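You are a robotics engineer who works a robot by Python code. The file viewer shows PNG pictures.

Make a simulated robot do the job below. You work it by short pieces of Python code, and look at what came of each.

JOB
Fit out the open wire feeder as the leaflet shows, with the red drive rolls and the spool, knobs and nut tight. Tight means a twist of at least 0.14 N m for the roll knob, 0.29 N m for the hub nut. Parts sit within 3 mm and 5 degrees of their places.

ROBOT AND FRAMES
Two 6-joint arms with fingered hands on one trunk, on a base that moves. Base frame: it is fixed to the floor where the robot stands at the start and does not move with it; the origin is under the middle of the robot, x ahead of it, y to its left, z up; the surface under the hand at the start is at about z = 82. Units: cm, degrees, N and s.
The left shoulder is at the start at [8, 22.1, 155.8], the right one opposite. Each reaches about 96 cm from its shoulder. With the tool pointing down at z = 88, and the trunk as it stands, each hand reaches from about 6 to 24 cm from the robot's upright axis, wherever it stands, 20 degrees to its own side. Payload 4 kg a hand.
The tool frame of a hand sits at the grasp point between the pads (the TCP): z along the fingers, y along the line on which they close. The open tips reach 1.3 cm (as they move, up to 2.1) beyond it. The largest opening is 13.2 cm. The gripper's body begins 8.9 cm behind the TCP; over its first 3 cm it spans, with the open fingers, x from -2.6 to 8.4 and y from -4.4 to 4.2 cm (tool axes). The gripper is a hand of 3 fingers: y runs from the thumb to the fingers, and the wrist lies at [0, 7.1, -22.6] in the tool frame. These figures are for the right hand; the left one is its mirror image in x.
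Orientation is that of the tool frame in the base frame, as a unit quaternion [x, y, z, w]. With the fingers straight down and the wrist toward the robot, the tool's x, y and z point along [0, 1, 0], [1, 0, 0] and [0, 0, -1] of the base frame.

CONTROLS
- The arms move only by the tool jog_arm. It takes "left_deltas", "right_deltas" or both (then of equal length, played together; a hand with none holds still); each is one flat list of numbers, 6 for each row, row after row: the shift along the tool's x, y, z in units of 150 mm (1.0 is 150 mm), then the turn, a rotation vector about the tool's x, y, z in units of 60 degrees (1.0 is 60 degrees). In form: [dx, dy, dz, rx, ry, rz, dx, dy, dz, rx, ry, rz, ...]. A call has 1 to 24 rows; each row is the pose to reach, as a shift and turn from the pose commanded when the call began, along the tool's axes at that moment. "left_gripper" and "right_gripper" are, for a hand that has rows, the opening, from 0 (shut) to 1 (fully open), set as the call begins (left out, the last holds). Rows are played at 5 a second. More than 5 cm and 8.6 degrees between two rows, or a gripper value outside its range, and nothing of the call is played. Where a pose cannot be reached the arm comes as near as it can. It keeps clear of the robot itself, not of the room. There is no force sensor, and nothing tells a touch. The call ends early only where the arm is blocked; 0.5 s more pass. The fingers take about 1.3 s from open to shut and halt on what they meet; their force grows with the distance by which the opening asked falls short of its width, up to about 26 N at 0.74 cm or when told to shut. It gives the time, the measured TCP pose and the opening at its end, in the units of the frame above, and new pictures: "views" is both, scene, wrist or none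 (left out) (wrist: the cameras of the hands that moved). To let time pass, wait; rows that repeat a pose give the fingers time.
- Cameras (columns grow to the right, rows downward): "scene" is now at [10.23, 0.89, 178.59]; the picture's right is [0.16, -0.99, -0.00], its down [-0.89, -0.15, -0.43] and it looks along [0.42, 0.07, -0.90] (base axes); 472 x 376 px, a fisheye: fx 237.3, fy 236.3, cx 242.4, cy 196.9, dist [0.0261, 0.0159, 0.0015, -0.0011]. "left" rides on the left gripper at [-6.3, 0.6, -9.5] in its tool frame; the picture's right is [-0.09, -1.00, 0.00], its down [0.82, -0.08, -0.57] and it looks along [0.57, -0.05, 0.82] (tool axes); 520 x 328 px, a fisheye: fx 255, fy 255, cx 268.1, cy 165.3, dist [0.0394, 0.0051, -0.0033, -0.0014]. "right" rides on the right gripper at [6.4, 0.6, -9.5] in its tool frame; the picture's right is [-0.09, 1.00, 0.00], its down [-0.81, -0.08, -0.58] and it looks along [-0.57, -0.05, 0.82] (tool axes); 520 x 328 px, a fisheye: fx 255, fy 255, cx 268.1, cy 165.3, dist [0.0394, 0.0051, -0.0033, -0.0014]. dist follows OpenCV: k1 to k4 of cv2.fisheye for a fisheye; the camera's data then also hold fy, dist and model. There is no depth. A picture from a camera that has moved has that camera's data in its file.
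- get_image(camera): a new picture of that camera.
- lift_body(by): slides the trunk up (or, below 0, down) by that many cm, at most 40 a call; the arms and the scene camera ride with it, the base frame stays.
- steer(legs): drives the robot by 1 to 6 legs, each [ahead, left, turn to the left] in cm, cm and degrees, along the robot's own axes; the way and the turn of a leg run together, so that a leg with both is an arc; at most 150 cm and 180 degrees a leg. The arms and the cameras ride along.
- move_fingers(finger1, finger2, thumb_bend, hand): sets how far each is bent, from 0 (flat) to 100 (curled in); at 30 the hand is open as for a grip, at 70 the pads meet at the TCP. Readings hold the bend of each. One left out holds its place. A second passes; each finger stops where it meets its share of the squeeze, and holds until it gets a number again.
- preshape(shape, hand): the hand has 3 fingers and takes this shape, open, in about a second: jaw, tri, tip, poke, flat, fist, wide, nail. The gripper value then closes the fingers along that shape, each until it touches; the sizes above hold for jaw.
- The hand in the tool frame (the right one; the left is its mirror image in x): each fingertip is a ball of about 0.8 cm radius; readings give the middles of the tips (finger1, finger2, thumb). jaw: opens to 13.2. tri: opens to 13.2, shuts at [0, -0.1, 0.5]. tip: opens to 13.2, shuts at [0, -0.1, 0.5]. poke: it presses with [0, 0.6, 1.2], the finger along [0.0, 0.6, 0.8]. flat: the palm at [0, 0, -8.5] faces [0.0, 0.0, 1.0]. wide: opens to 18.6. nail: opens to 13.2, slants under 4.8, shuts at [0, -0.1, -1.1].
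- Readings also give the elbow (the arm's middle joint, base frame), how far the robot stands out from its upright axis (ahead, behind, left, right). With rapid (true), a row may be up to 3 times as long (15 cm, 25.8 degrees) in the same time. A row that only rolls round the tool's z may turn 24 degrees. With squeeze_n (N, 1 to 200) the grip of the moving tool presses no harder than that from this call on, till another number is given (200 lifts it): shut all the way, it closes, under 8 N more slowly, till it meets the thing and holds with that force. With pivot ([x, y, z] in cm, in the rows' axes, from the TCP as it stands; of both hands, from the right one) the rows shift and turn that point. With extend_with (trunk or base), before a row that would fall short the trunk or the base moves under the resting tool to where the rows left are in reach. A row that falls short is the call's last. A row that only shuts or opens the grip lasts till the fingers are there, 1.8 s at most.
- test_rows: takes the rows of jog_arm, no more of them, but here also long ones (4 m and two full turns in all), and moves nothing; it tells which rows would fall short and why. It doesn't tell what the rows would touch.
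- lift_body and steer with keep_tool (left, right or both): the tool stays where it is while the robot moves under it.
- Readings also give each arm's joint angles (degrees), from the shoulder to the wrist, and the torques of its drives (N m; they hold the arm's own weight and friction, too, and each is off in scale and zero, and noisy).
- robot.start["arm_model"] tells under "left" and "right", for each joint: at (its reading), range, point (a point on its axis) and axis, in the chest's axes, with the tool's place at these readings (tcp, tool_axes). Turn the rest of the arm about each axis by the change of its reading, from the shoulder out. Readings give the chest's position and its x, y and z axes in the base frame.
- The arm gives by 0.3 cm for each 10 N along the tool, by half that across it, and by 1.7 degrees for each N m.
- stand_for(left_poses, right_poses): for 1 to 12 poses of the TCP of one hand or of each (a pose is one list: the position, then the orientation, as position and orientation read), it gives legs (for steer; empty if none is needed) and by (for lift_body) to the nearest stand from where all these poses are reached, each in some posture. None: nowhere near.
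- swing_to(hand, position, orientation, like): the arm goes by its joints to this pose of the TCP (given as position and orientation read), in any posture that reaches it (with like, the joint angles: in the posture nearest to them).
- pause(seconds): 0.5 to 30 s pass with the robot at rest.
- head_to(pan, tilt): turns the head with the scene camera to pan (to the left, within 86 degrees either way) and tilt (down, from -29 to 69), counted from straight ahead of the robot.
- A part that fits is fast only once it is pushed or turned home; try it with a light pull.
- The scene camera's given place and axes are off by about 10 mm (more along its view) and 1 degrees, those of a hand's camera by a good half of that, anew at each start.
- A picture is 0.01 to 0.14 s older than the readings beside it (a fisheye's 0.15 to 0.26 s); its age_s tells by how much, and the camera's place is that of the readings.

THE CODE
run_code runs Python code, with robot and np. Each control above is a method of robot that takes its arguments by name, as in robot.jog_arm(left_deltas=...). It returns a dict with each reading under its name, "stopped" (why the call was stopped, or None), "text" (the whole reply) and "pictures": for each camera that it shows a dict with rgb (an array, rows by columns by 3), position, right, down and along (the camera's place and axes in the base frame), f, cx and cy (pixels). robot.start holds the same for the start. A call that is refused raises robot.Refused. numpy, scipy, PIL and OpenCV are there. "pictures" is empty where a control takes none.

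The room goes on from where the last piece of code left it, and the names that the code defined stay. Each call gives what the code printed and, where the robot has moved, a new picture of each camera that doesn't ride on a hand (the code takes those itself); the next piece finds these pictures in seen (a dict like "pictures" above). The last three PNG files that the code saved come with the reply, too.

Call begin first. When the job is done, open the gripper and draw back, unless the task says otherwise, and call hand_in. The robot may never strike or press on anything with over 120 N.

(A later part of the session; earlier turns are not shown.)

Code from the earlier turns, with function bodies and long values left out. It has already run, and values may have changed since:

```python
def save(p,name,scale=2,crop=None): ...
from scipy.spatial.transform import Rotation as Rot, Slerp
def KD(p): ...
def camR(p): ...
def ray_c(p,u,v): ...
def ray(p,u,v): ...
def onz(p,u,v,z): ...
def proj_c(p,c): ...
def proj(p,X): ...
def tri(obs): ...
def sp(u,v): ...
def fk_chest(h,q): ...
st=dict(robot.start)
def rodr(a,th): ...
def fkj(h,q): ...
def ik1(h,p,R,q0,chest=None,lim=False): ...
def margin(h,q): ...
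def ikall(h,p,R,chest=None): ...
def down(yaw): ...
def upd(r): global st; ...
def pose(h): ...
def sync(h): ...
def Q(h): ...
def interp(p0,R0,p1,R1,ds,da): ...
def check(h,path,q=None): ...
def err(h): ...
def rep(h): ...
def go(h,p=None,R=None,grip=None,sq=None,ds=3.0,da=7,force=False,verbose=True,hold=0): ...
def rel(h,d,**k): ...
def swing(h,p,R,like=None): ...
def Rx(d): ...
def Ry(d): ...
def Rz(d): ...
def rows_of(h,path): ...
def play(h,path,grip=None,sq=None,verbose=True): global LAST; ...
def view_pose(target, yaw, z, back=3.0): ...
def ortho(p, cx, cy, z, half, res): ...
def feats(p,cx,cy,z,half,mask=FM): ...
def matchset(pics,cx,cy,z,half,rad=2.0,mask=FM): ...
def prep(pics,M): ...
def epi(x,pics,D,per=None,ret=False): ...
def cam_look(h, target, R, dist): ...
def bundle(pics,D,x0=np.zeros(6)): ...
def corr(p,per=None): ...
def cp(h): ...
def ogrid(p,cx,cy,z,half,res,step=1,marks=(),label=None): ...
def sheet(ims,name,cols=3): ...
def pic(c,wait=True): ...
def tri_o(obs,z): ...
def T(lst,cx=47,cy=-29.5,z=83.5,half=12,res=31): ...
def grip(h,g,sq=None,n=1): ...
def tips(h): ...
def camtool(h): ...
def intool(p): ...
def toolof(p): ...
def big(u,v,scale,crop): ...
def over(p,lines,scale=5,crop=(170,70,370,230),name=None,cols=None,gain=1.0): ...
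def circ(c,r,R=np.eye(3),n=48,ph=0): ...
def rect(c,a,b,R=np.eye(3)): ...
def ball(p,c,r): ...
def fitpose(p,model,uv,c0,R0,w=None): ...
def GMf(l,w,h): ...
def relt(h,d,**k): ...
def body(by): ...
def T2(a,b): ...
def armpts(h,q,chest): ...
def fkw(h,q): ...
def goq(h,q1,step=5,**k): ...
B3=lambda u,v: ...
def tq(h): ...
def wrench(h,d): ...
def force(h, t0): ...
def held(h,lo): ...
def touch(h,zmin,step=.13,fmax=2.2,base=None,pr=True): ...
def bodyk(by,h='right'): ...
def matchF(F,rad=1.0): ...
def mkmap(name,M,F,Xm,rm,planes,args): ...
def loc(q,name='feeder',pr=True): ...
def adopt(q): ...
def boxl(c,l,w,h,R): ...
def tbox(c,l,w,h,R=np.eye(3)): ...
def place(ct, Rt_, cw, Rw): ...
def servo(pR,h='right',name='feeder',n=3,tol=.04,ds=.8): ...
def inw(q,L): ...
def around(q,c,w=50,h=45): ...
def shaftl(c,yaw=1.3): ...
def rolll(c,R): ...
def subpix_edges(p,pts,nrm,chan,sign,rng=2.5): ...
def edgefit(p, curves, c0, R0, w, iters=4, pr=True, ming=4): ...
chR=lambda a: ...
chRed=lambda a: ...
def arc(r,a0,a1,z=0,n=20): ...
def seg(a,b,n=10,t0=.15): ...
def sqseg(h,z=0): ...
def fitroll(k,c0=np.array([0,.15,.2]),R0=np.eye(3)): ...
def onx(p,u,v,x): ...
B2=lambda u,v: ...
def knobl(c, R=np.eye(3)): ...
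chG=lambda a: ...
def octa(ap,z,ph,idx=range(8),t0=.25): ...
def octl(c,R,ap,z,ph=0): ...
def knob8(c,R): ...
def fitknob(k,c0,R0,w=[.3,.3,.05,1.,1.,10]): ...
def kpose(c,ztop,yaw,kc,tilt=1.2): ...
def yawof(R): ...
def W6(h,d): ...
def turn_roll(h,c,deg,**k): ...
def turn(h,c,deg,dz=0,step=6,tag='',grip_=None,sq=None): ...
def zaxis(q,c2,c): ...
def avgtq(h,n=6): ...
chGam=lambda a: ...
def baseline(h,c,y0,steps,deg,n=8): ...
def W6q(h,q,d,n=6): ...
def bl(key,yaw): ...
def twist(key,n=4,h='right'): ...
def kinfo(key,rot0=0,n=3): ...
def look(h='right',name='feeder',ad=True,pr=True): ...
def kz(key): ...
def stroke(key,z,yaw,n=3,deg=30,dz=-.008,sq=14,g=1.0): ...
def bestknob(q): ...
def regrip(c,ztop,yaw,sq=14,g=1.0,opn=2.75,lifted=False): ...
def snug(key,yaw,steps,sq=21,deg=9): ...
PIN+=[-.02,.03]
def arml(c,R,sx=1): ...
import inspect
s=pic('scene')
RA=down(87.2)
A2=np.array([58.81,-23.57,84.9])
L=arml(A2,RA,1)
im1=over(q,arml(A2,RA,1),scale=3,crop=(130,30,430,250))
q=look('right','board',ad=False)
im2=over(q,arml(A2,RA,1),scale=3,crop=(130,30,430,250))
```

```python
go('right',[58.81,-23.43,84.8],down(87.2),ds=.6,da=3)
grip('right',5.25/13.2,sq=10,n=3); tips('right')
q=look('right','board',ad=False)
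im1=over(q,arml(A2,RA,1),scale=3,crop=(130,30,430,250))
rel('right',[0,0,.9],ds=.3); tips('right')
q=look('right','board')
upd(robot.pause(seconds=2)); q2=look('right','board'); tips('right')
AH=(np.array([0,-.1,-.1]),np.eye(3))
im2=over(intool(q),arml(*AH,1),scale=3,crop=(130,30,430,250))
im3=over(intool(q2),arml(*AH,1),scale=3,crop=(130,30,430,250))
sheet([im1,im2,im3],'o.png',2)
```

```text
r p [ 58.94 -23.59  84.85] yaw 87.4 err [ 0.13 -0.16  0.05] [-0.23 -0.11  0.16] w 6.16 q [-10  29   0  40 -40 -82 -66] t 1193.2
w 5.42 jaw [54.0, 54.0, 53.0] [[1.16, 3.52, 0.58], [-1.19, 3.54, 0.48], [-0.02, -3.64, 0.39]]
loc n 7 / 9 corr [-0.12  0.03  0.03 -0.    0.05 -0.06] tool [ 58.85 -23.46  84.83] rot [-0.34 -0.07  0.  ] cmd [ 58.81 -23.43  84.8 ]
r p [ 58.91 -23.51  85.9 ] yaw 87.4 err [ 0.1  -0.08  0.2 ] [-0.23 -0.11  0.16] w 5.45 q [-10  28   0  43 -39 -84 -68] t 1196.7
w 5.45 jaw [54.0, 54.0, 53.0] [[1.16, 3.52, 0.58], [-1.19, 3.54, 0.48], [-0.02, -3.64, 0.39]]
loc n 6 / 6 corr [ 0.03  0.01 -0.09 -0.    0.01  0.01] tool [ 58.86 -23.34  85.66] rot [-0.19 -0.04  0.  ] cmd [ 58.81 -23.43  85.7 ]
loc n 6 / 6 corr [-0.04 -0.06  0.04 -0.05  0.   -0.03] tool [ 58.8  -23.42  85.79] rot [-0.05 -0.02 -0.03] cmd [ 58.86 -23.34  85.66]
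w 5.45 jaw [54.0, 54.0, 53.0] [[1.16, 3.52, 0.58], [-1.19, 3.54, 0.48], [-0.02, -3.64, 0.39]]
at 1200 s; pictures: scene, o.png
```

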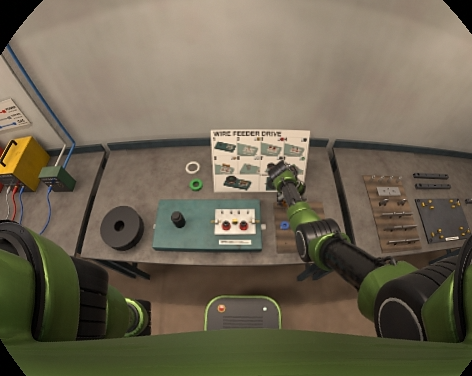

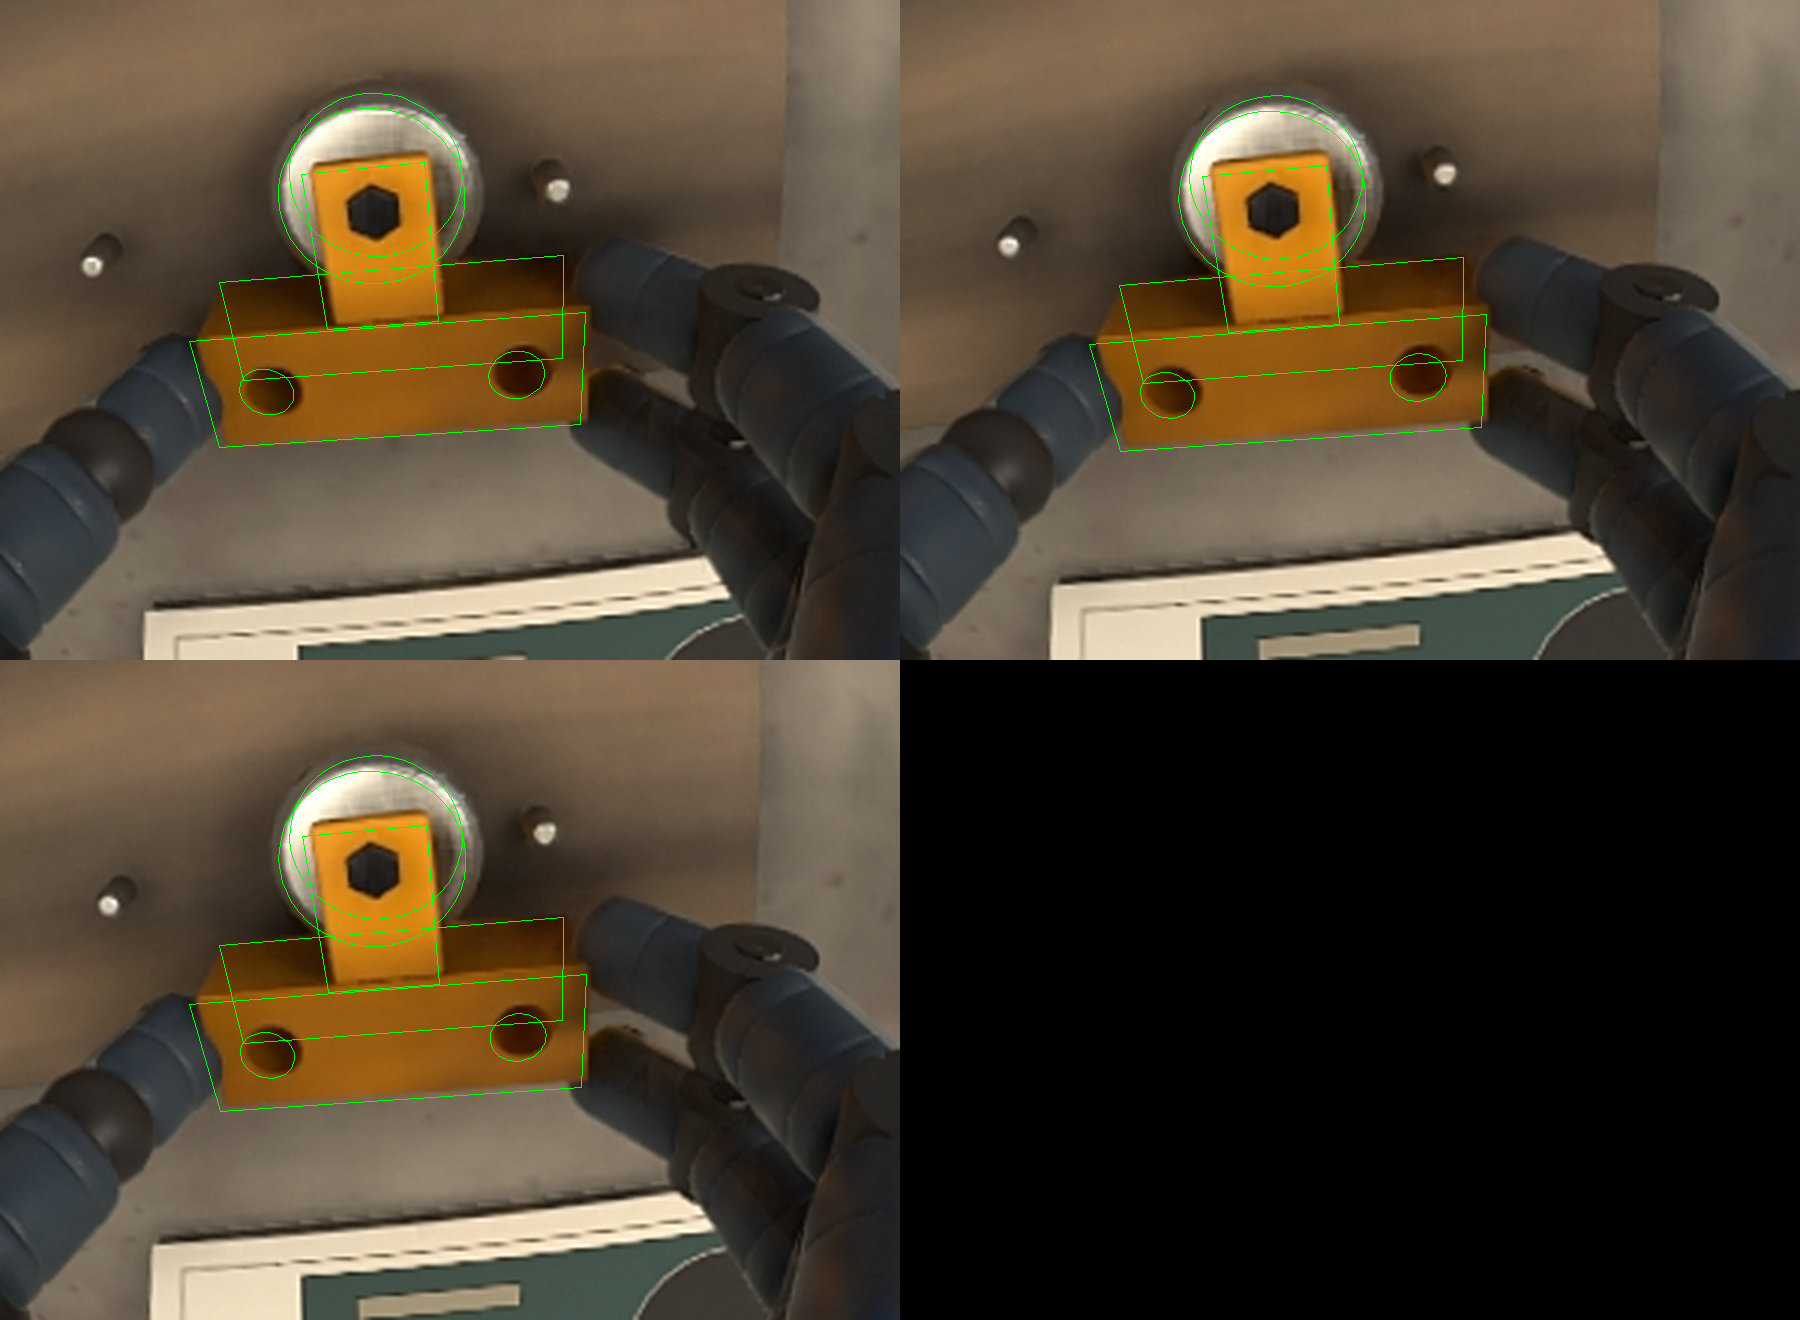

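```python
grip('right',4.9/13.2,sq=10,n=3); tips('right')
upd(robot.pause(seconds=1.5))
q=look('right','board'); tips('right')
def armcurves(sx=1):
    S=np.array([sx,1,1]); C=[]
    for y in (1.9,-1.9): C.append(((arc(.42,0,345,0,24)+[0,y,0])*S,chR,0))
    C.append((seg([-1,-2.9,0],[-1,2.9,0],30,.08)*S,chRed,0))
    C.append((seg([1,-2.9,0],[1,-.9,0],10)*S,chR,0)); C.append((seg([1,2.9,0],[1,.9,0],10)*S,chR,0))
    C.append((seg([-1,2.9,0],[1,2.9,0],10)*S,chRed,0))
    C.append((seg([1,-2.9,2],[1,-1.6,2],8)*S,chRed,0)); C.append((seg([1,2.9,2],[1,1.6,2],8)*S,chRed,0))
    C.append((seg([1,-2.9,0],[1,-2.9,2],8)*S,chRed,0)); C.append((seg([1,2.9,0],[1,2.9,2],8)*S,chRed,0))
    return C
def armfit(q,c0,R0,sx=1,w=(.3,.3,.3,3,3,3)):
    return edgefit(intool(q),armcurves(sx),np.array(c0),R0,list(w))
AH=armfit(q,[.07,-.03,-.1],np.eye(3))
over(intool(q),arml(*AH,1),scale=6,crop=(170,50,360,200),name='o.png')
```

```text
w 5.35 jaw [54.0, 54.0, 54.0] [[1.16, 3.52, 0.58], [-1.22, 3.47, 0.47], [-0.01, -3.48, 0.36]]
loc n 7 / 7 corr [-0.03 -0.05  0.03 -0.06 -0.    0.01] tool [ 58.81 -23.41  85.78] rot [-0.01 -0.01  0.04] cmd [ 58.8  -23.42  85.79]
w 5.35 jaw [54.0, 54.0, 54.0] [[1.16, 3.52, 0.58], [-1.22, 3.47, 0.47], [-0.01, -3.48, 0.36]]
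edgefit c [0.066, -0.015, -0.003] rot [ 0.11 -1.38 -0.82] n 140 med 0.2
at 1203 s; pictures: scene, o.png
```

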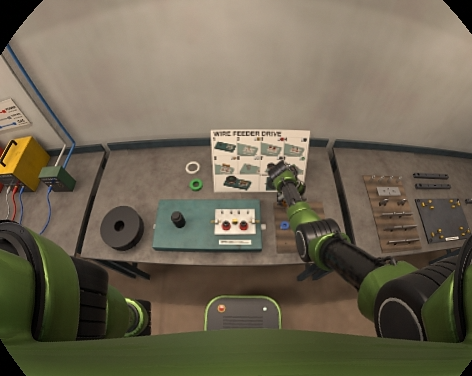

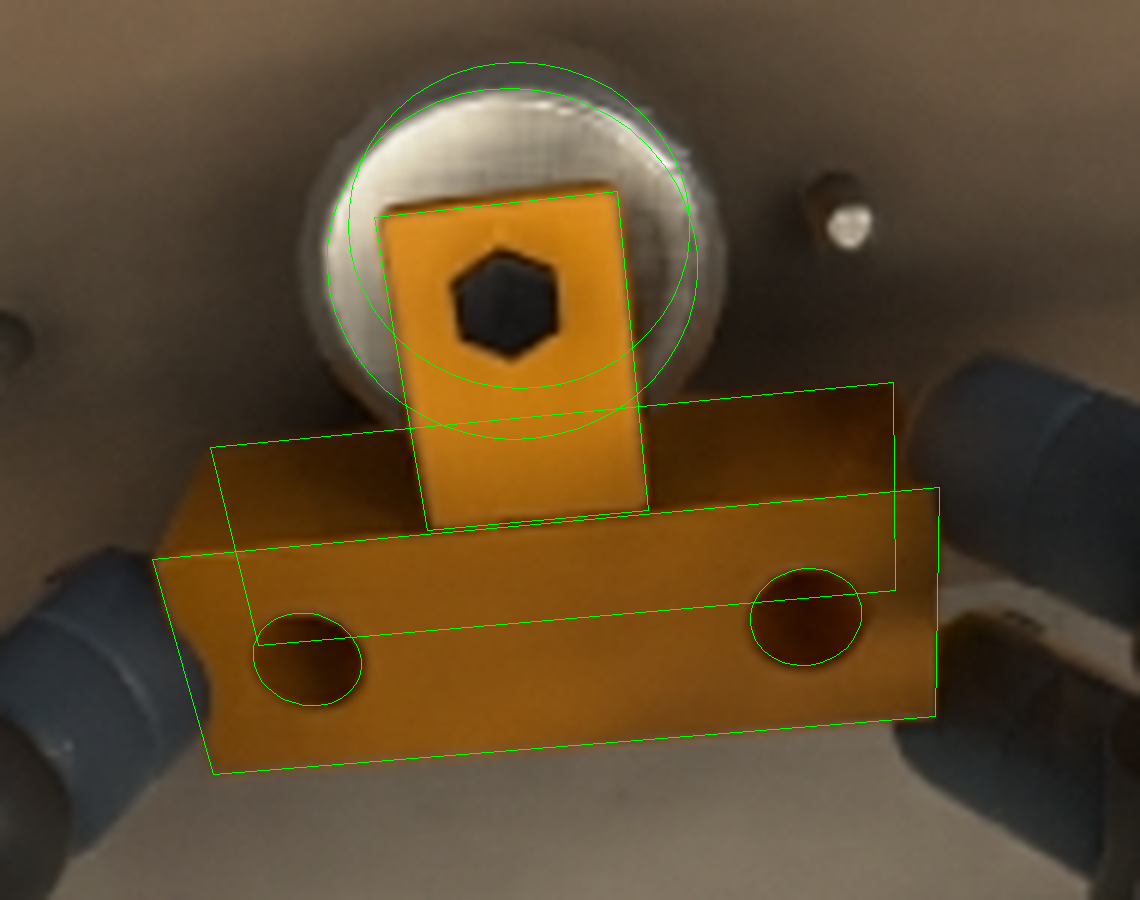

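```python
go('right',[57.5,-23.4,89.5],ds=.8,da=3); held('right',5)
body(4); rep('right'); held('right',5)
go('right',[54,-20,94.8],down(90),ds=1.2,da=3); held('right',5)
go('right',[52.4,-2.9,94.8],down(91.3),ds=1.3,da=3); held('right',5)
q=look('right','feeder')
AH=armfit(q,*AH)
def pinl(): 
    L=[]
    for x,y in PIN: L+= [circ([x,y,90.86],.2),circ([x,y,88.27],.35)]
    return L
over(q,inw(q,arml(*AH,1)[:4])+pinl(),scale=3.5,crop=(100,0,460,260),name='o.png')
```

```text
r p [ 57.57 -23.43  89.48] yaw 87.4 err [ 0.07 -0.03 -0.02] [ 0.03 -0.04  0.15] w 5.33 q [-11  22   0  60 -39 -92 -74] t 1204.0
r p [ 57.62 -23.36  93.5 ] yaw 87.4 err [0. 0. 0.] [0. 0. 0.] w 5.33 q [-11  22   0  60 -39 -92 -74] t 1205.2
r p [ 53.89 -20.08  94.86] yaw 89.9 err [-0.11 -0.08  0.06] [ 0.23  0.11 -0.11] w 5.33 q [-15  16   0  71 -38 -97 -76] t 1206.8
r p [52.52 -2.8  94.9 ] yaw 90.8 err [0.12 0.1  0.1 ] [ 0.34  0.23 -0.5 ] w 5.33 q [ -34   26    0   55  -33 -103  -59] t 1210.1
loc n 19 / 19 corr [-0.04 -0.02 -0.02 -0.05  0.03 -0.06] tool [52.44 -2.84 94.94] rot [ 0.38  0.27 -0.54] cmd [52.4 -2.9 94.8]
edgefit c [0.061, -0.016, 0.031] rot [ 0.03 -1.79 -0.99] n 140 med 0.26
at 1211 s; pictures: scene, o.png
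```

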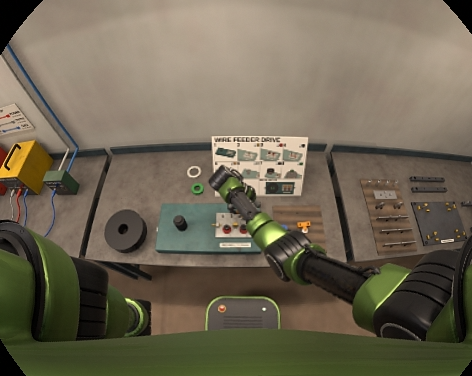

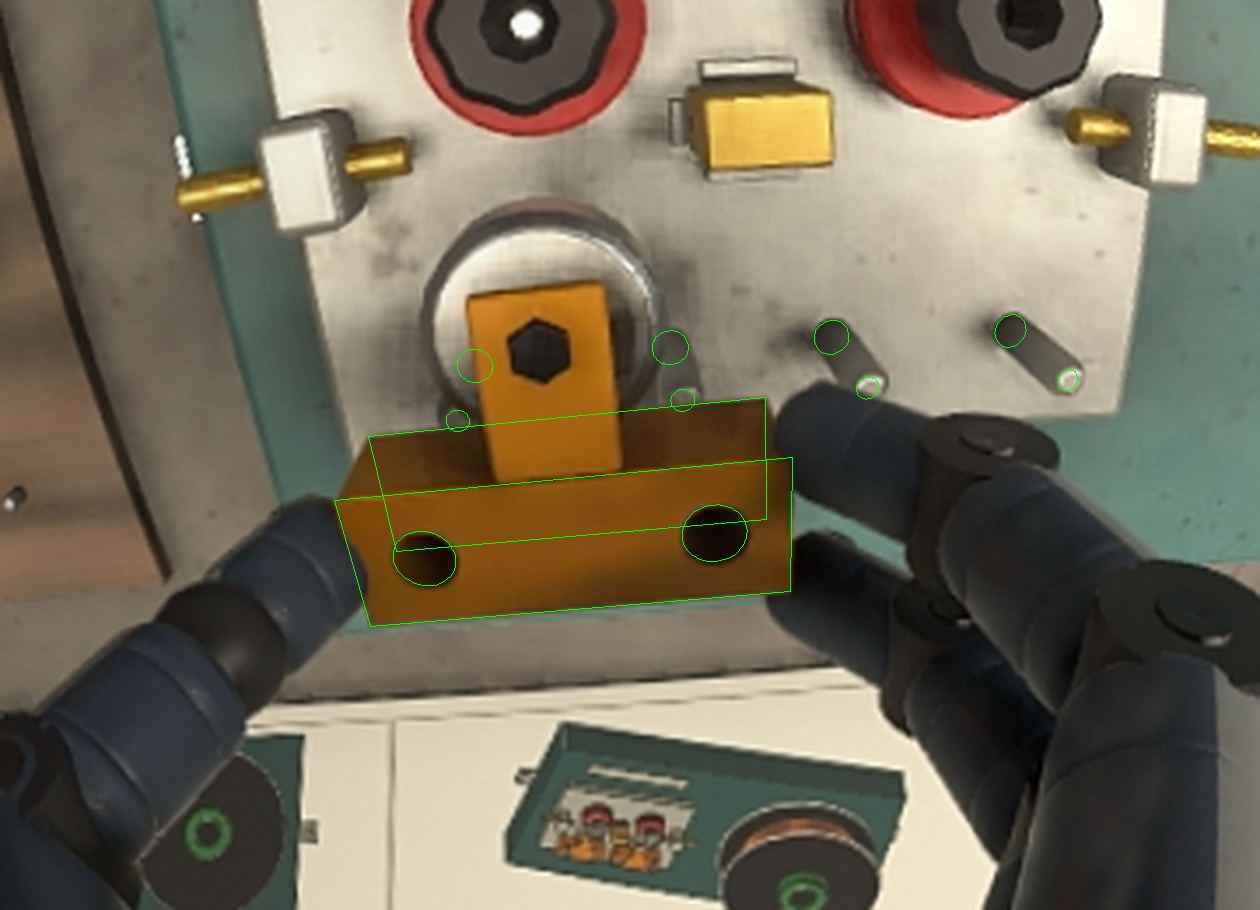

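```python
PR=(np.array(PIN[2])+PIN[3])/2; PL=(np.array(PIN[0])+PIN[1])/2; print(PR,PL)
def apose(c,z,yaw): return place(AH[0],AH[1],[c[0],c[1],z],down(yaw))
q=servo(apose(PR,93.2,91.2),n=4,tol=.035)
AH=armfit(q,*AH)
def holes(q): 
    H=inw(q,[np.array([[0,1.9,2],[0,-1.9,2],[0,0,0]])@AH[1].T+AH[0]])[0]; print('hole bottoms',np.round(H[:2],2).tolist(),'top',H[2]); return H
holes(q); print(PIN)
over(q,inw(q,arml(*AH,1)[:4])+pinl(),scale=3.5,crop=(100,0,460,260),name='o.png')
```

```text
[52.24 -2.9 ] [52.09  4.07]
loc n 13 / 17 corr [ 0.01  0.   -0.02 -0.06  0.03 -0.07] tool [52.33 -2.93 93.31] rot [-0.21 -0.17  0.38] cmd [52.3  -2.88 93.23]
loc n 15 / 15 corr [-0.13  0.13  0.11  0.06  0.08 -0.03] tool [52.32 -2.87 93.18] rot [ 0.14 -0.11 -0.28] cmd [52.3  -2.88 93.23]
edgefit c [0.055, -0.013, 0.032] rot [ 0.02 -1.73 -1.15] n 140 med 0.18
hole bottoms [[52.23, -0.98, 91.15], [52.3, -4.78, 91.14]] top [52.27 -2.88 93.15]
[[52.05  5.97]
 [52.13  2.17]
 [52.2  -1.  ]
 [52.28 -4.8 ]]
at 1213 s; pictures: scene, o.png
```

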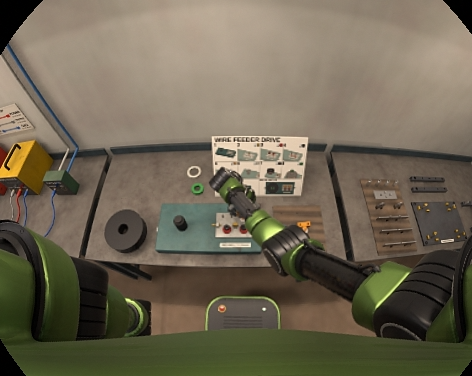

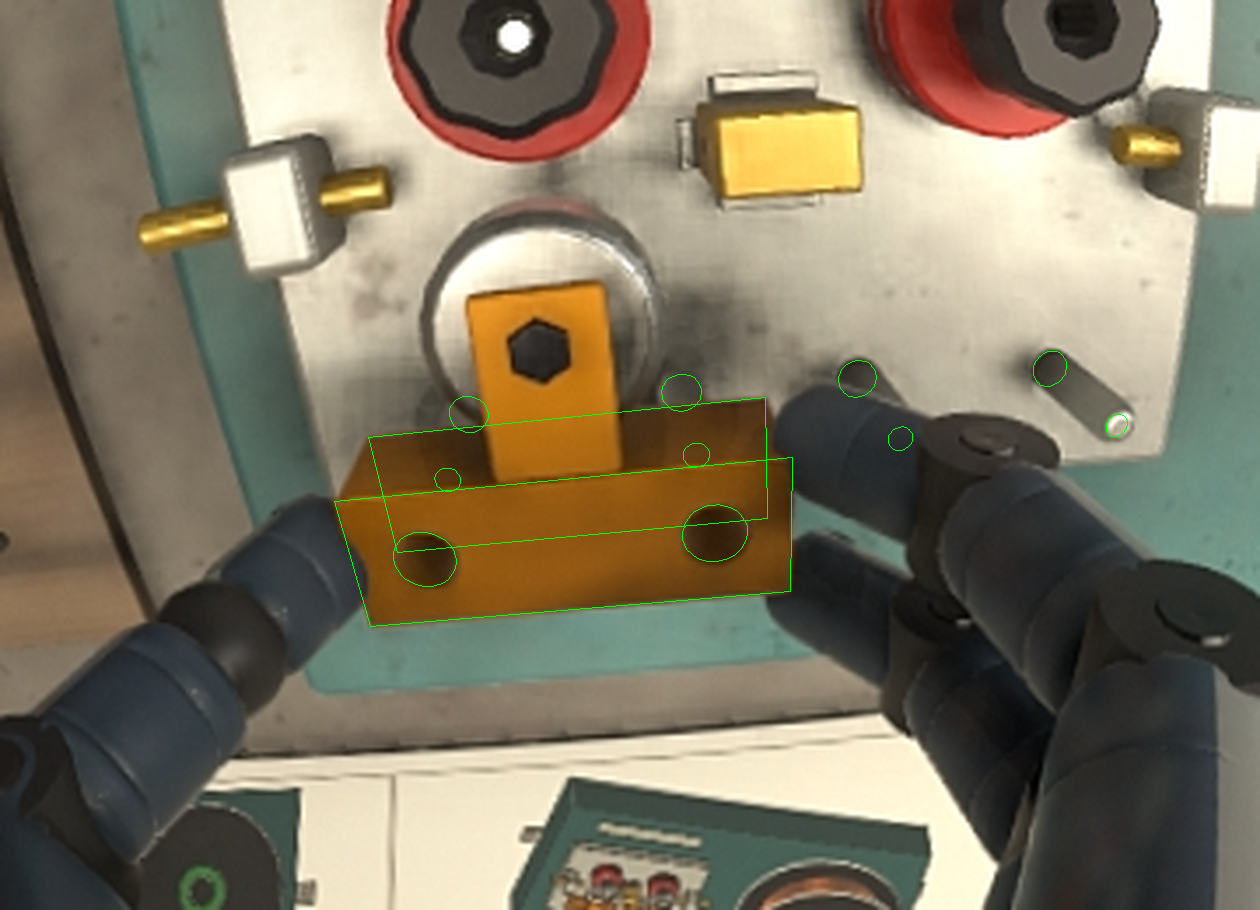

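```python
def lower_arm(c,yaw,zs,sx=1):
    global AH,q
    A0=AH; t0=avgtq('right',2).mean(0); ims=[]
    for z in zs:
        go('right',*place(A0[0],A0[1],[c[0],c[1],z],down(yaw)),ds=.3,da=2,verbose=False)
        q=look('right','feeder',pr=False)
        A=edgefit(intool(q),armcurves(sx),AH[0],AH[1],[.3,.3,.3,3,3,3],pr=False); AH=A
        top=q['Rt']@A[0]+q['t']; f_=force('right',t0)
        d=A[0]-A0[0]; dr=np.degrees(Rot.from_matrix(A[1]@A0[1].T).as_rotvec())
        print('z',z,'top',top,'slip',d,dr,'F',np.round(f_,1),'w',st['right_gripper_width'],'fb' if q.get('fallback') else '')
        if d[2]<-.13 or f_[2]>4 or np.abs(dr).max()>4: print('CONTACT'); break
    return over(q,inw(q,arml(*AH,sx)[:4])+pinl(),scale=3.5,crop=(100,0,460,260),name='o.png')
lower_arm(PR,91.2,[92.9,92.65,92.4,92.1,91.8]);
```

```text
z 92.9 top [52.21 -2.91 92.89] slip [ 0.    0.   -0.01] [ 0.09 -0.04  0.12] F [ 0.3 -0.1 -0.7] w 5.33 
z 92.65 top [52.19 -2.99 92.67] slip [ 0.01 -0.06  0.  ] [-0.61 -0.52  0.18] F [0.2 0.6 0.6] w 5.33 
z 92.4 top [52.3  -2.97 92.46] slip [ 0.02 -0.06 -0.01] [-0.76 -0.01  0.09] F [-0.5 -0.4  0.5] w 5.33 
z 92.1 top [52.19 -2.89 91.98] slip [ 0.02 -0.08  0.01] [-0.88 -0.81 -0.12] F [ 0.  -0.1 -1.2] w 5.33 
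z 91.8 top [52.28 -2.98 91.8 ] slip [ 0.02 -0.08  0.01] [-0.82 -0.59 -0.06] F [-0.   0.2 -0.3] w 5.33
at 1220 s; pictures: scene, o.png
```

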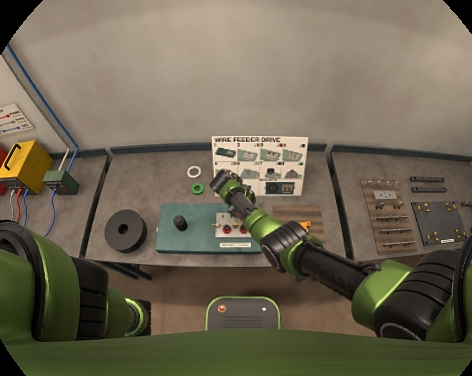

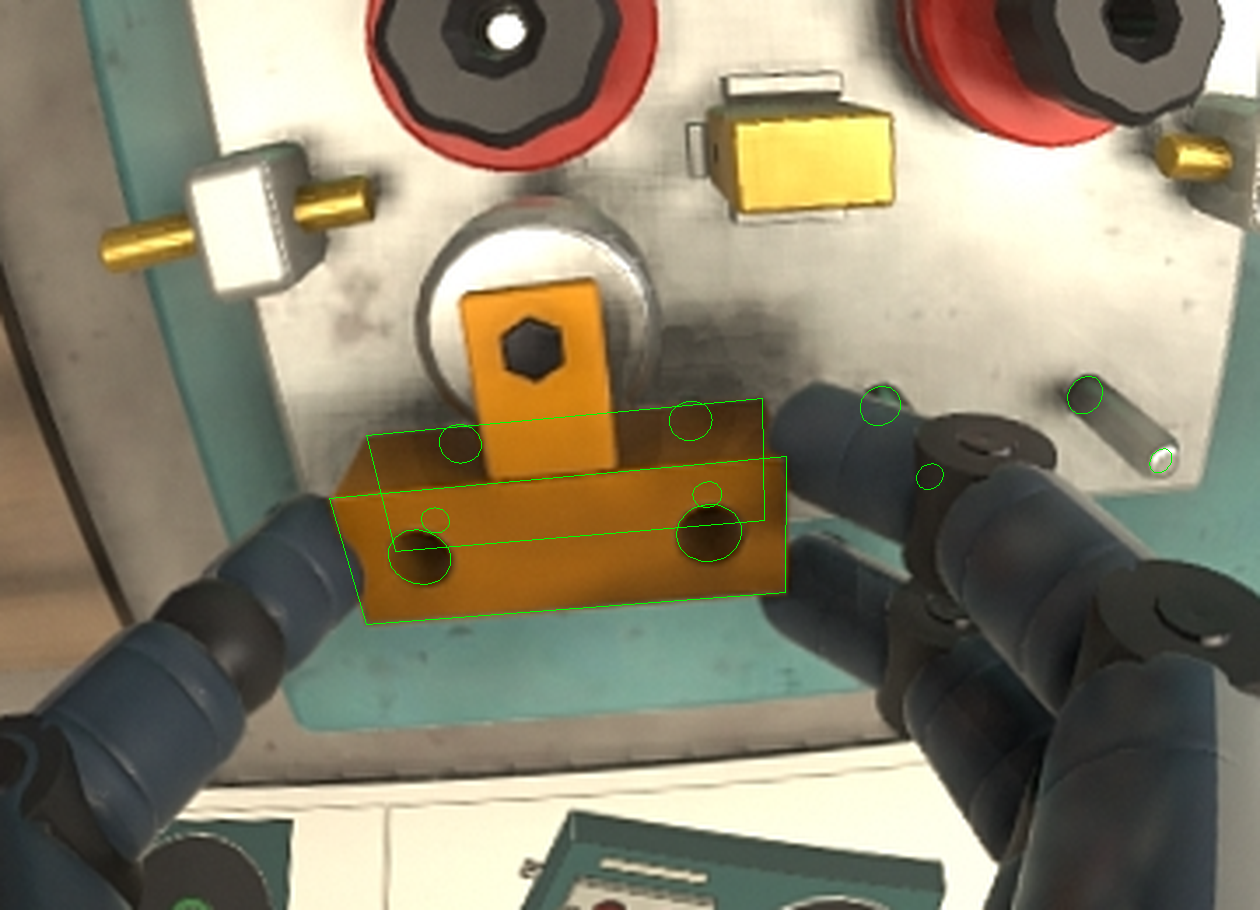

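```python
lower_arm(PR+[0,-.04],91.2,[91.5,91.2,90.9,90.6,90.4,90.25,90.1]);
```

```text
z 91.5 top [52.17 -2.96 91.58] slip [ 0.02  0.02 -0.02] [ 0.15 -0.63 -0.06] F [ 1.1  0.7 -1.6] w 5.32 
z 91.2 top [52.24 -2.94 91.24] slip [ 0.04  0.06 -0.02] [ 0.02 -0.8  -0.53] F [-0.3 -0.2 -1. ] w 5.28 
z 90.9 top [52.23 -2.86 90.82] slip [ 0.09  0.08 -0.  ] [-0.05 -1.46 -1.69] F [ 0.8 -0.5  1.4] w 5.25 
z 90.6 top [52.21 -2.87 90.67] slip [ 0.09  0.08 -0.01] [-0.33 -1.46 -1.93] F [ 3.5 -1.4 -0.9] w 5.25 
z 90.4 top [52.22 -2.85 90.42] slip [ 0.06  0.07 -0.  ] [ 0.33 -1.24 -1.38] F [ 4.8 -3.5  0.8] w 5.25 
z 90.25 top [52.22 -2.86 90.37] slip [ 0.06  0.07 -0.01] [-0.07 -1.54 -1.61] F [ 4.  -2.6  2. ] w 5.25 
z 90.1 top [52.2  -2.86 90.25] slip [ 0.03  0.06 -0.  ] [-0.23 -1.49 -1.5 ] F [ 2.8 -3.5  4.1] w 5.25 
CONTACT
at 1229 s; pictures: scene, o.png
```

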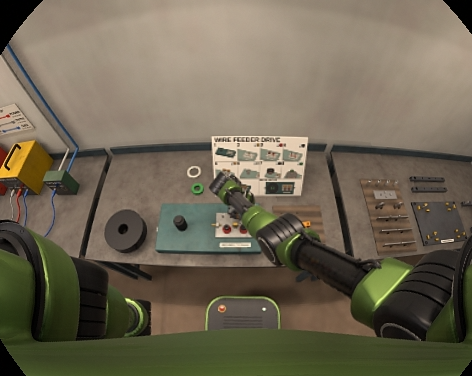

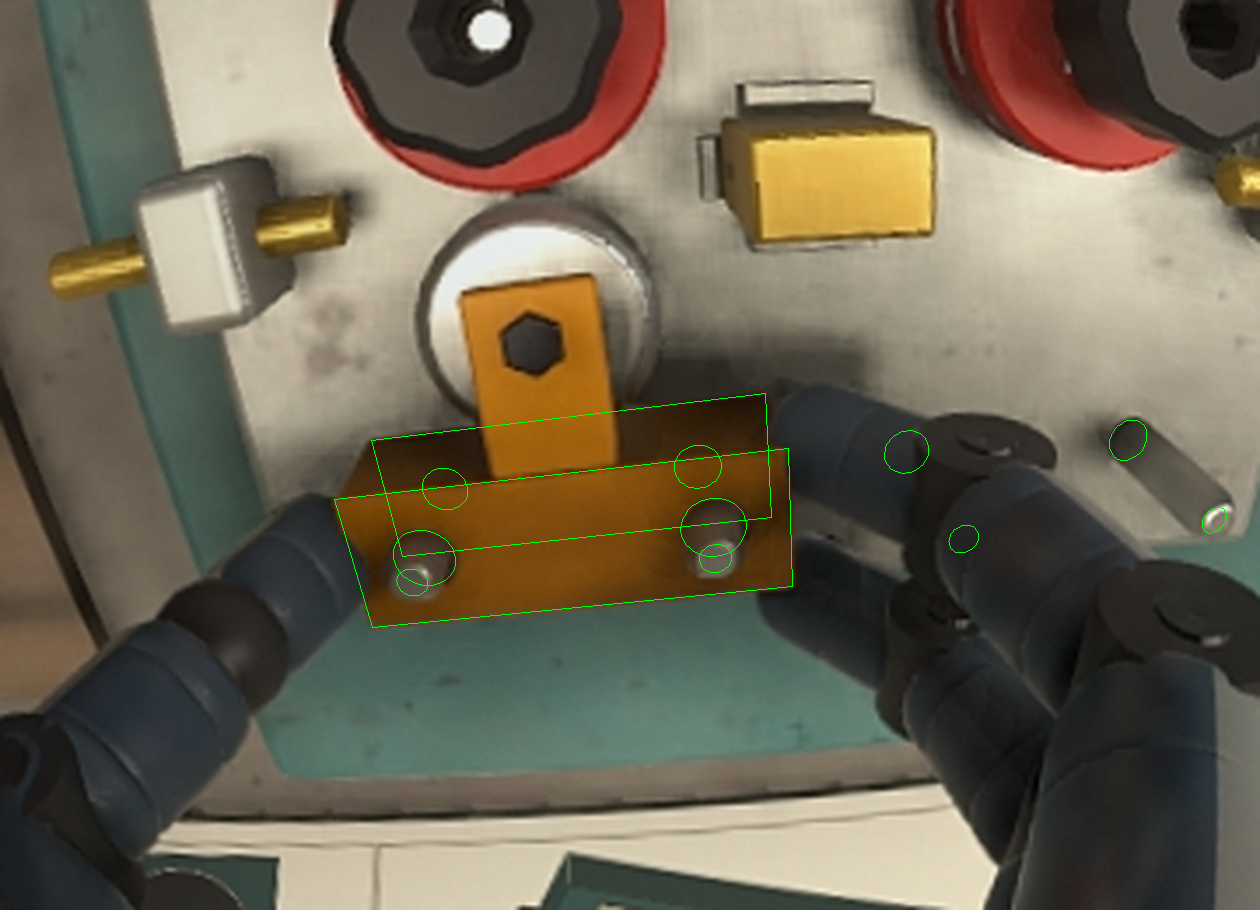

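```python
rel('right',[0,0,.15],verbose=False)
grip('right',6.1/13.2,sq=10,n=3); tips('right')
rel('right',[0,-.12,0],verbose=False)
q=look('right','feeder')
AR=(np.array([52.24,-2.9,90.27]),down(91.2))
im1=over(q,arml(*AR,1)[:4]+pinl(),scale=2.5,crop=(100,0,460,260))
rel('right',[0,0,3],ds=.5); q=look('right','feeder')
im2=over(q,arml(*AR,1)[:4]+pinl(),scale=2.5,crop=(100,0,460,260))
sheet([im1,im2],'o.png',2)
print(edgefit(q,armcurves(1)[2:],AR[0],AR[1],[.3,.3,.3,3,3,3]))
```

```text
w 6.02 jaw [52.0, 52.0, 52.0] [[1.23, 3.8, 0.49], [-1.23, 3.79, 0.57], [0.07, -3.89, 0.42]]
loc n 13 / 17 corr [ 0.04  0.05  0.01 -0.09 -0.02  0.01] tool [52.09 -2.92 90.12] rot [-0.23  0.32 -0.06] cmd [52.31 -2.95 90.44]
r p [52.16 -2.99 93.07] yaw 90.0 err [ 0.07 -0.07 -0.05] [ 0.11 -0.01 -0.1 ] w 6.02 q [ -34   30    0   46  -32 -101  -56] t 1233.5
loc n 19 / 19 corr [ 0.03  0.02  0.01 -0.03 -0.01 -0.01] tool [52.12 -2.94 93.16] rot [-0.07 -0.05 -0.03] cmd [52.09 -2.92 93.12]
edgefit c [52.187, -2.892, 90.246] rot [ -3.6  178.98   0.64] n 90 med 0.13
(array([52.19, -2.89, 90.25]), array([[-1.  , -0.04,  0.02],
       [-0.04,  1.  ,  0.01],
       [-0.02,  0.01, -1.  ]]))
at 1234 s; pictures: scene, o.png
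```

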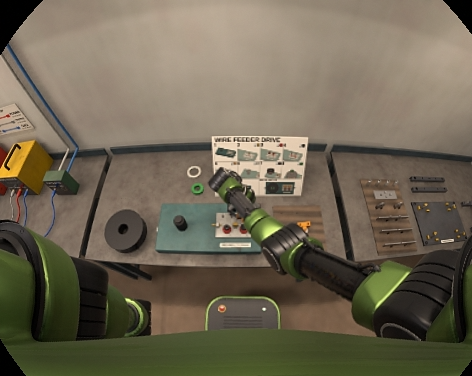

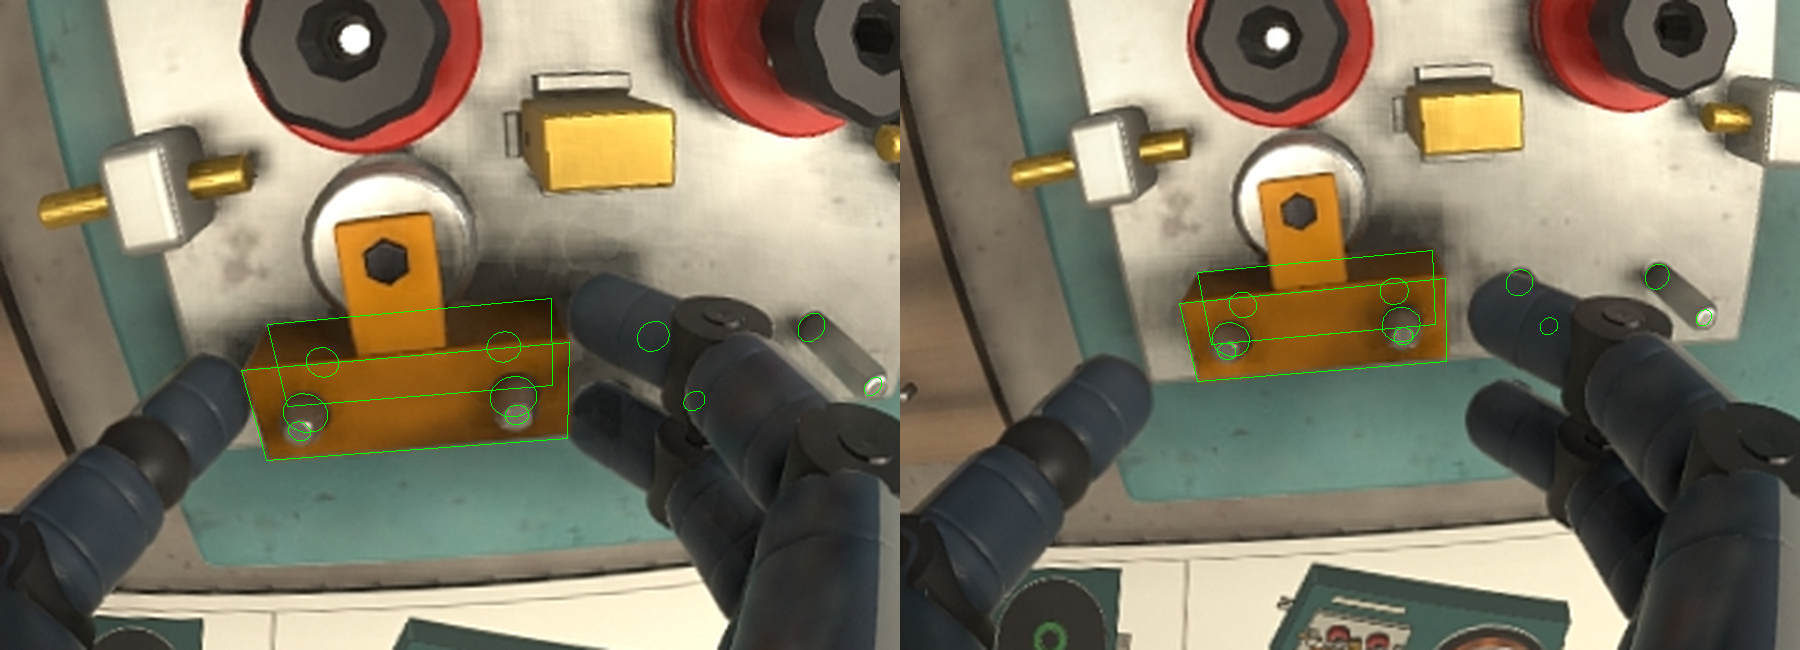

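```python
rel('right',[0,0,2.5],ds=1.5)
for yaw in (91.2,271.2):
  for z in (95,93.2,91.2):
    print(yaw,z,[ (np.round(o).astype(int).tolist(),round(float(margin('right',o)),1)) for o in ikall('right',np.array([52.15,4.07,z]),down(yaw))])
for yaw in (97,277):
    print(yaw,[ (np.round(o).astype(int).tolist(),round(float(margin('right',o)),1)) for o in ikall('right',np.array([50.3,-30.5,84.8]),down(yaw))])
```

```text
r p [52.01 -2.84 95.57] yaw 90.0 err [-0.11  0.1  -0.09] [ 0.07 -0.08 -0.07] w 6.02 q [ -34   28    0   54  -33 -106  -59] t 1234.8
91.2 95 [([-40, 37, 0, 36, -31, -100, -50], 15.4), ([-40, 37, 0, 36, 149, 100, 130], 14.6)]
91.2 93.2 [([-40, 41, 0, 26, -30, -94, -47], 21.0), ([-40, 41, 0, 26, 150, 94, 133], 14.2)]
91.2 91.2 []
271.2 95 [([-27, 20, 0, 65, 38, -70, 107], 45.0), ([-27, 20, 0, 65, -142, 70, -73], 22.3)]
271.2 93.2 [([-27, 21, 0, 61, 39, -67, 104], 47.8), ([-27, 21, 0, 61, -141, 67, -76], 23.2)]
271.2 91.2 [([-27, 22, 0, 56, 40, -64, 102], 50.9), ([-27, 22, 0, 55, -140, 64, -78], 24.4)]
97 [([-3, 11, 0, 60, -42, -73, -80], 42.5), ([-3, 11, 0, 60, 138, 73, 100], 26.0)]
277 [([15, 18, 0, 50, 37, -86, 59], 28.5), ([15, 18, 0, 50, -143, 86, -121], 20.6)]
at 1235 s; pictures: scene
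```

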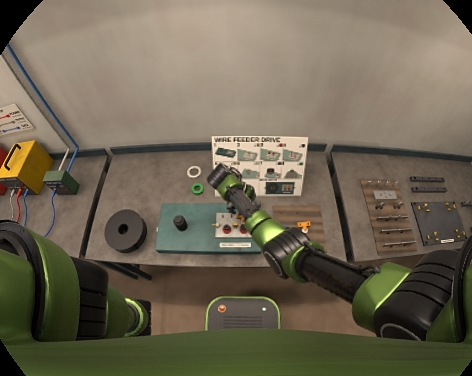

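```python
go('right',[50.3,-22,97.5],down(97))
r=upd(robot.steer(legs=[[0,8,0]])); print(r['stopped']); sync('right'); sync('left'); print(st['chest position'],st['chest axes'])
for z in (95,93.2,91.2):
    print(z,[ (np.round(o).astype(int).tolist(),round(float(margin('right',o)),1)) for o in ikall('right',np.array([52.15,4.07,z]),down(91.2))])
print([ (np.round(o).astype(int).tolist(),round(float(margin('right',o)),1)) for o in ikall('right',np.array([50.3,-30.5,84.8]),down(97))])
go('right',[50.3,-30.4,96],down(97))
go('right',[50.3,-30.4,87.5],down(97),grip=7.3/13.2,sq=10,ds=2)
q=look('right','board')
A1=np.array([50.3,-30.5,84.9]); RA=down(97)
over(q,arml(A1,RA,1),scale=3,crop=(100,0,460,260),name='o.png')
```

```text
r p [ 50.24 -22.1   97.46] yaw 97.0 err [-0.06 -0.1  -0.04] [-0.01  0.23 -0.  ] w 6.02 q [-14   7   0  87 -40 -98 -87] t 1237.5
None
[0.21, 4.69, 158.35] [[1.0, -0.0025, -0.0012], [0.0025, 1.0, -0.0007], [0.0012, 0.0007, 1.0]]
95 [([-33, 25, 0, 57, 146, 103, 120], 11.9), ([-33, 25, 0, 57, -34, -103, -60], 11.8)]
93.2 [([-33, 26, 0, 52, 146, 100, 122], 15.0), ([-33, 26, 0, 52, -34, -100, -58], 15.0)]
91.2 [([-33, 28, 0, 46, -33, -96, -55], 18.9), ([-33, 28, 0, 46, 147, 96, 125], 17.3)]
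[([8, 12, 0, 59, -43, -65, -88], 49.8), ([8, 12, 0, 59, 137, 65, 92], 26.9)]
r p [ 50.43 -30.26  95.97] yaw 97.0 err [ 0.13  0.14 -0.03] [-0.01  0.23 -0.  ] w 6.04 q [   8    6    0   86  -39  -82 -102] t 1241.8
r p [ 50.33 -30.34  87.53] yaw 96.9 err [0.03 0.06 0.03] [-0.11 -0.12 -0.12] w 7.28 q [  8   9   0  68 -41 -70 -92] t 1243.2
loc n 13 / 14 corr [ 0.05  0.15  0.03  0.03 -0.03  0.06] tool [ 50.26 -30.16  87.61] rot [-0.05 -0.18  0.02] cmd [ 50.3 -30.4  87.5]
at 1244 s; pictures: scene, o.png
```

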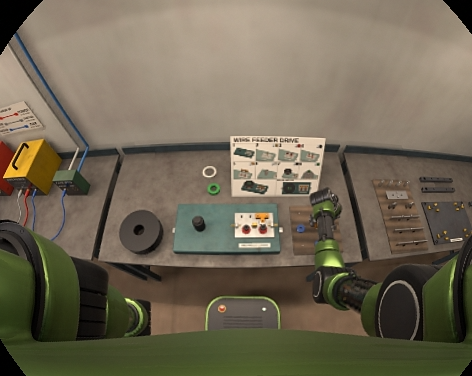

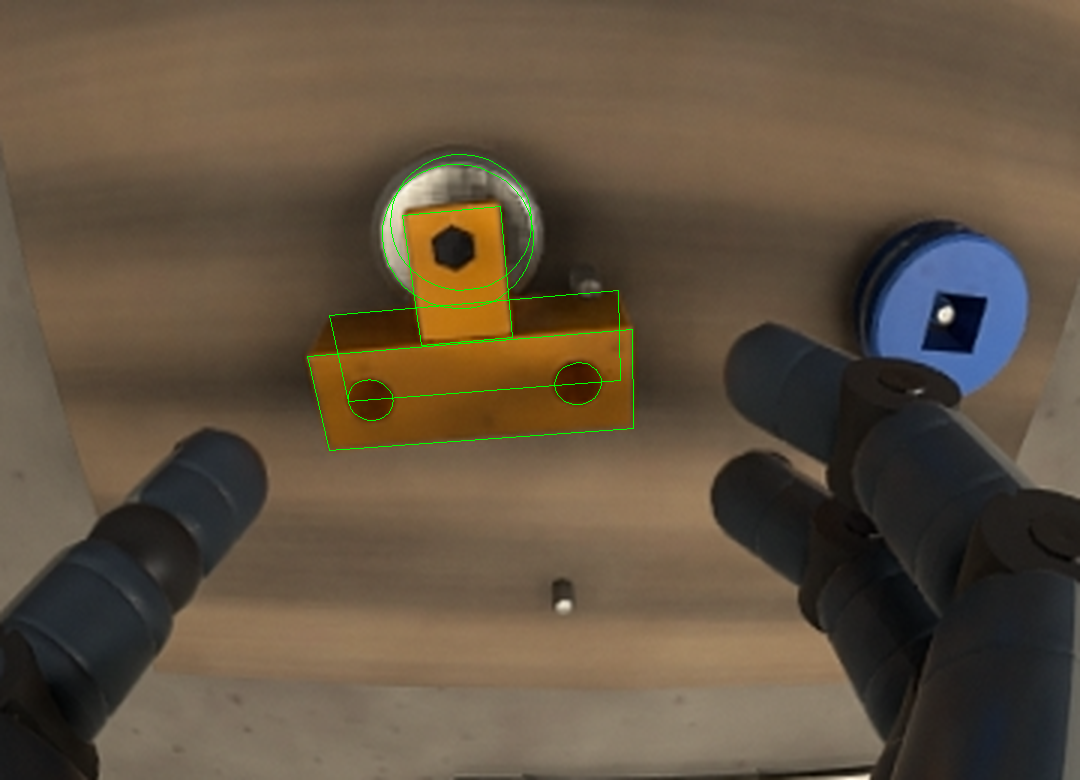

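```python
c,R=edgefit(q,armcurves(1),A1,RA,[.3,.3,.03,.3,.3,3]); print(yawof(R)); A1=c; RA=down(yawof(R))
tg=A1+RA@[0,.05,0]
go('right',[tg[0],tg[1],85.8],RA,ds=.8,da=3); q=look('right','board')
go('right',[tg[0],tg[1],84.82],RA,ds=.6,da=3); q=look('right','board')
im1=over(q,arml(A1,RA,1),scale=3,crop=(130,30,430,250))
grip('right',6.2/13.2,sq=10); grip('right',5.25/13.2,sq=10,n=3); grip('right',4.9/13.2,sq=10,n=3); tips('right')
rel('right',[0,0,.9],ds=.3); q=look('right','board'); AH=armfit(q,[.05,0,0],np.eye(3))
upd(robot.pause(seconds=2)); q=look('right','board'); AH=armfit(q,*AH); tips('right')
im2=over(intool(q),arml(*AH,1),scale=3,crop=(130,30,430,250))
sheet([im1,im2],'o.png',2)
```

```text
edgefit c [50.285, -30.509, 84.86] rot [-11.4  179.19   0.11] n 140 med 0.25
97.2824147261462
r p [ 50.36 -30.45  85.89] yaw 97.5 err [0.08 0.01 0.09] [-0.01  0.11  0.17] w 7.28 q [  8  10   0  63 -42 -67 -90] t 1244.6
loc n 9 / 10 corr [-0.11  0.03 -0.14  0.01  0.08 -0.05] tool [ 50.34 -30.43  85.79] rot [-0.14  0.08  0.23] cmd [ 50.28 -30.46  85.8 ]
r p [ 50.29 -30.62  84.69] yaw 97.0 err [ 0.01 -0.16 -0.13] [ 0.34  0.02 -0.29] w 7.28 q [  8  11   0  60 -42 -66 -89] t 1246.0
loc n 7 / 8 corr [-0.06  0.05 -0.03  0.    0.04  0.  ] tool [ 50.23 -30.53  84.84] rot [ 0.41  0.09 -0.27] cmd [ 50.28 -30.46  84.82]
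w 5.36 jaw [54.0, 54.0, 54.0] [[1.16, 3.42, 0.48], [-1.21, 3.53, 0.5], [-0.01, -3.5, 0.4]]
r p [ 50.28 -30.7   85.8 ] yaw 97.0 err [ 0.05 -0.17  0.06] [-0.07  0.05 -0.01] w 5.36 q [  8  10   0  63 -42 -67 -91] t 1250.9
loc n 12 / 12 corr [ 0.03  0.05 -0.07 -0.02  0.01  0.09] tool [ 50.3  -30.53  85.76] rot [-0.06  0.07 -0.01] cmd [ 50.23 -30.53  85.74]
edgefit c [-0.049, 0.038, -0.005] rot [ 1.02 -1.18 -0.08] n 140 med 0.26
loc n 10 / 11 corr [ 0.03  0.06 -0.07 -0.03  0.01  0.05] tool [ 50.31 -30.53  85.76] rot [-0.01  0.   -0.04] cmd [ 50.3  -30.53  85.76]
edgefit c [-0.049, 0.04, -0.007] rot [ 1.23 -1.3  -0.05] n 139 med 0.26
w 5.36 jaw [54.0, 54.0, 54.0] [[1.16, 3.42, 0.48], [-1.21, 3.53, 0.5], [-0.01, -3.5, 0.4]]
at 1254 s; pictures: scene, o.png
```

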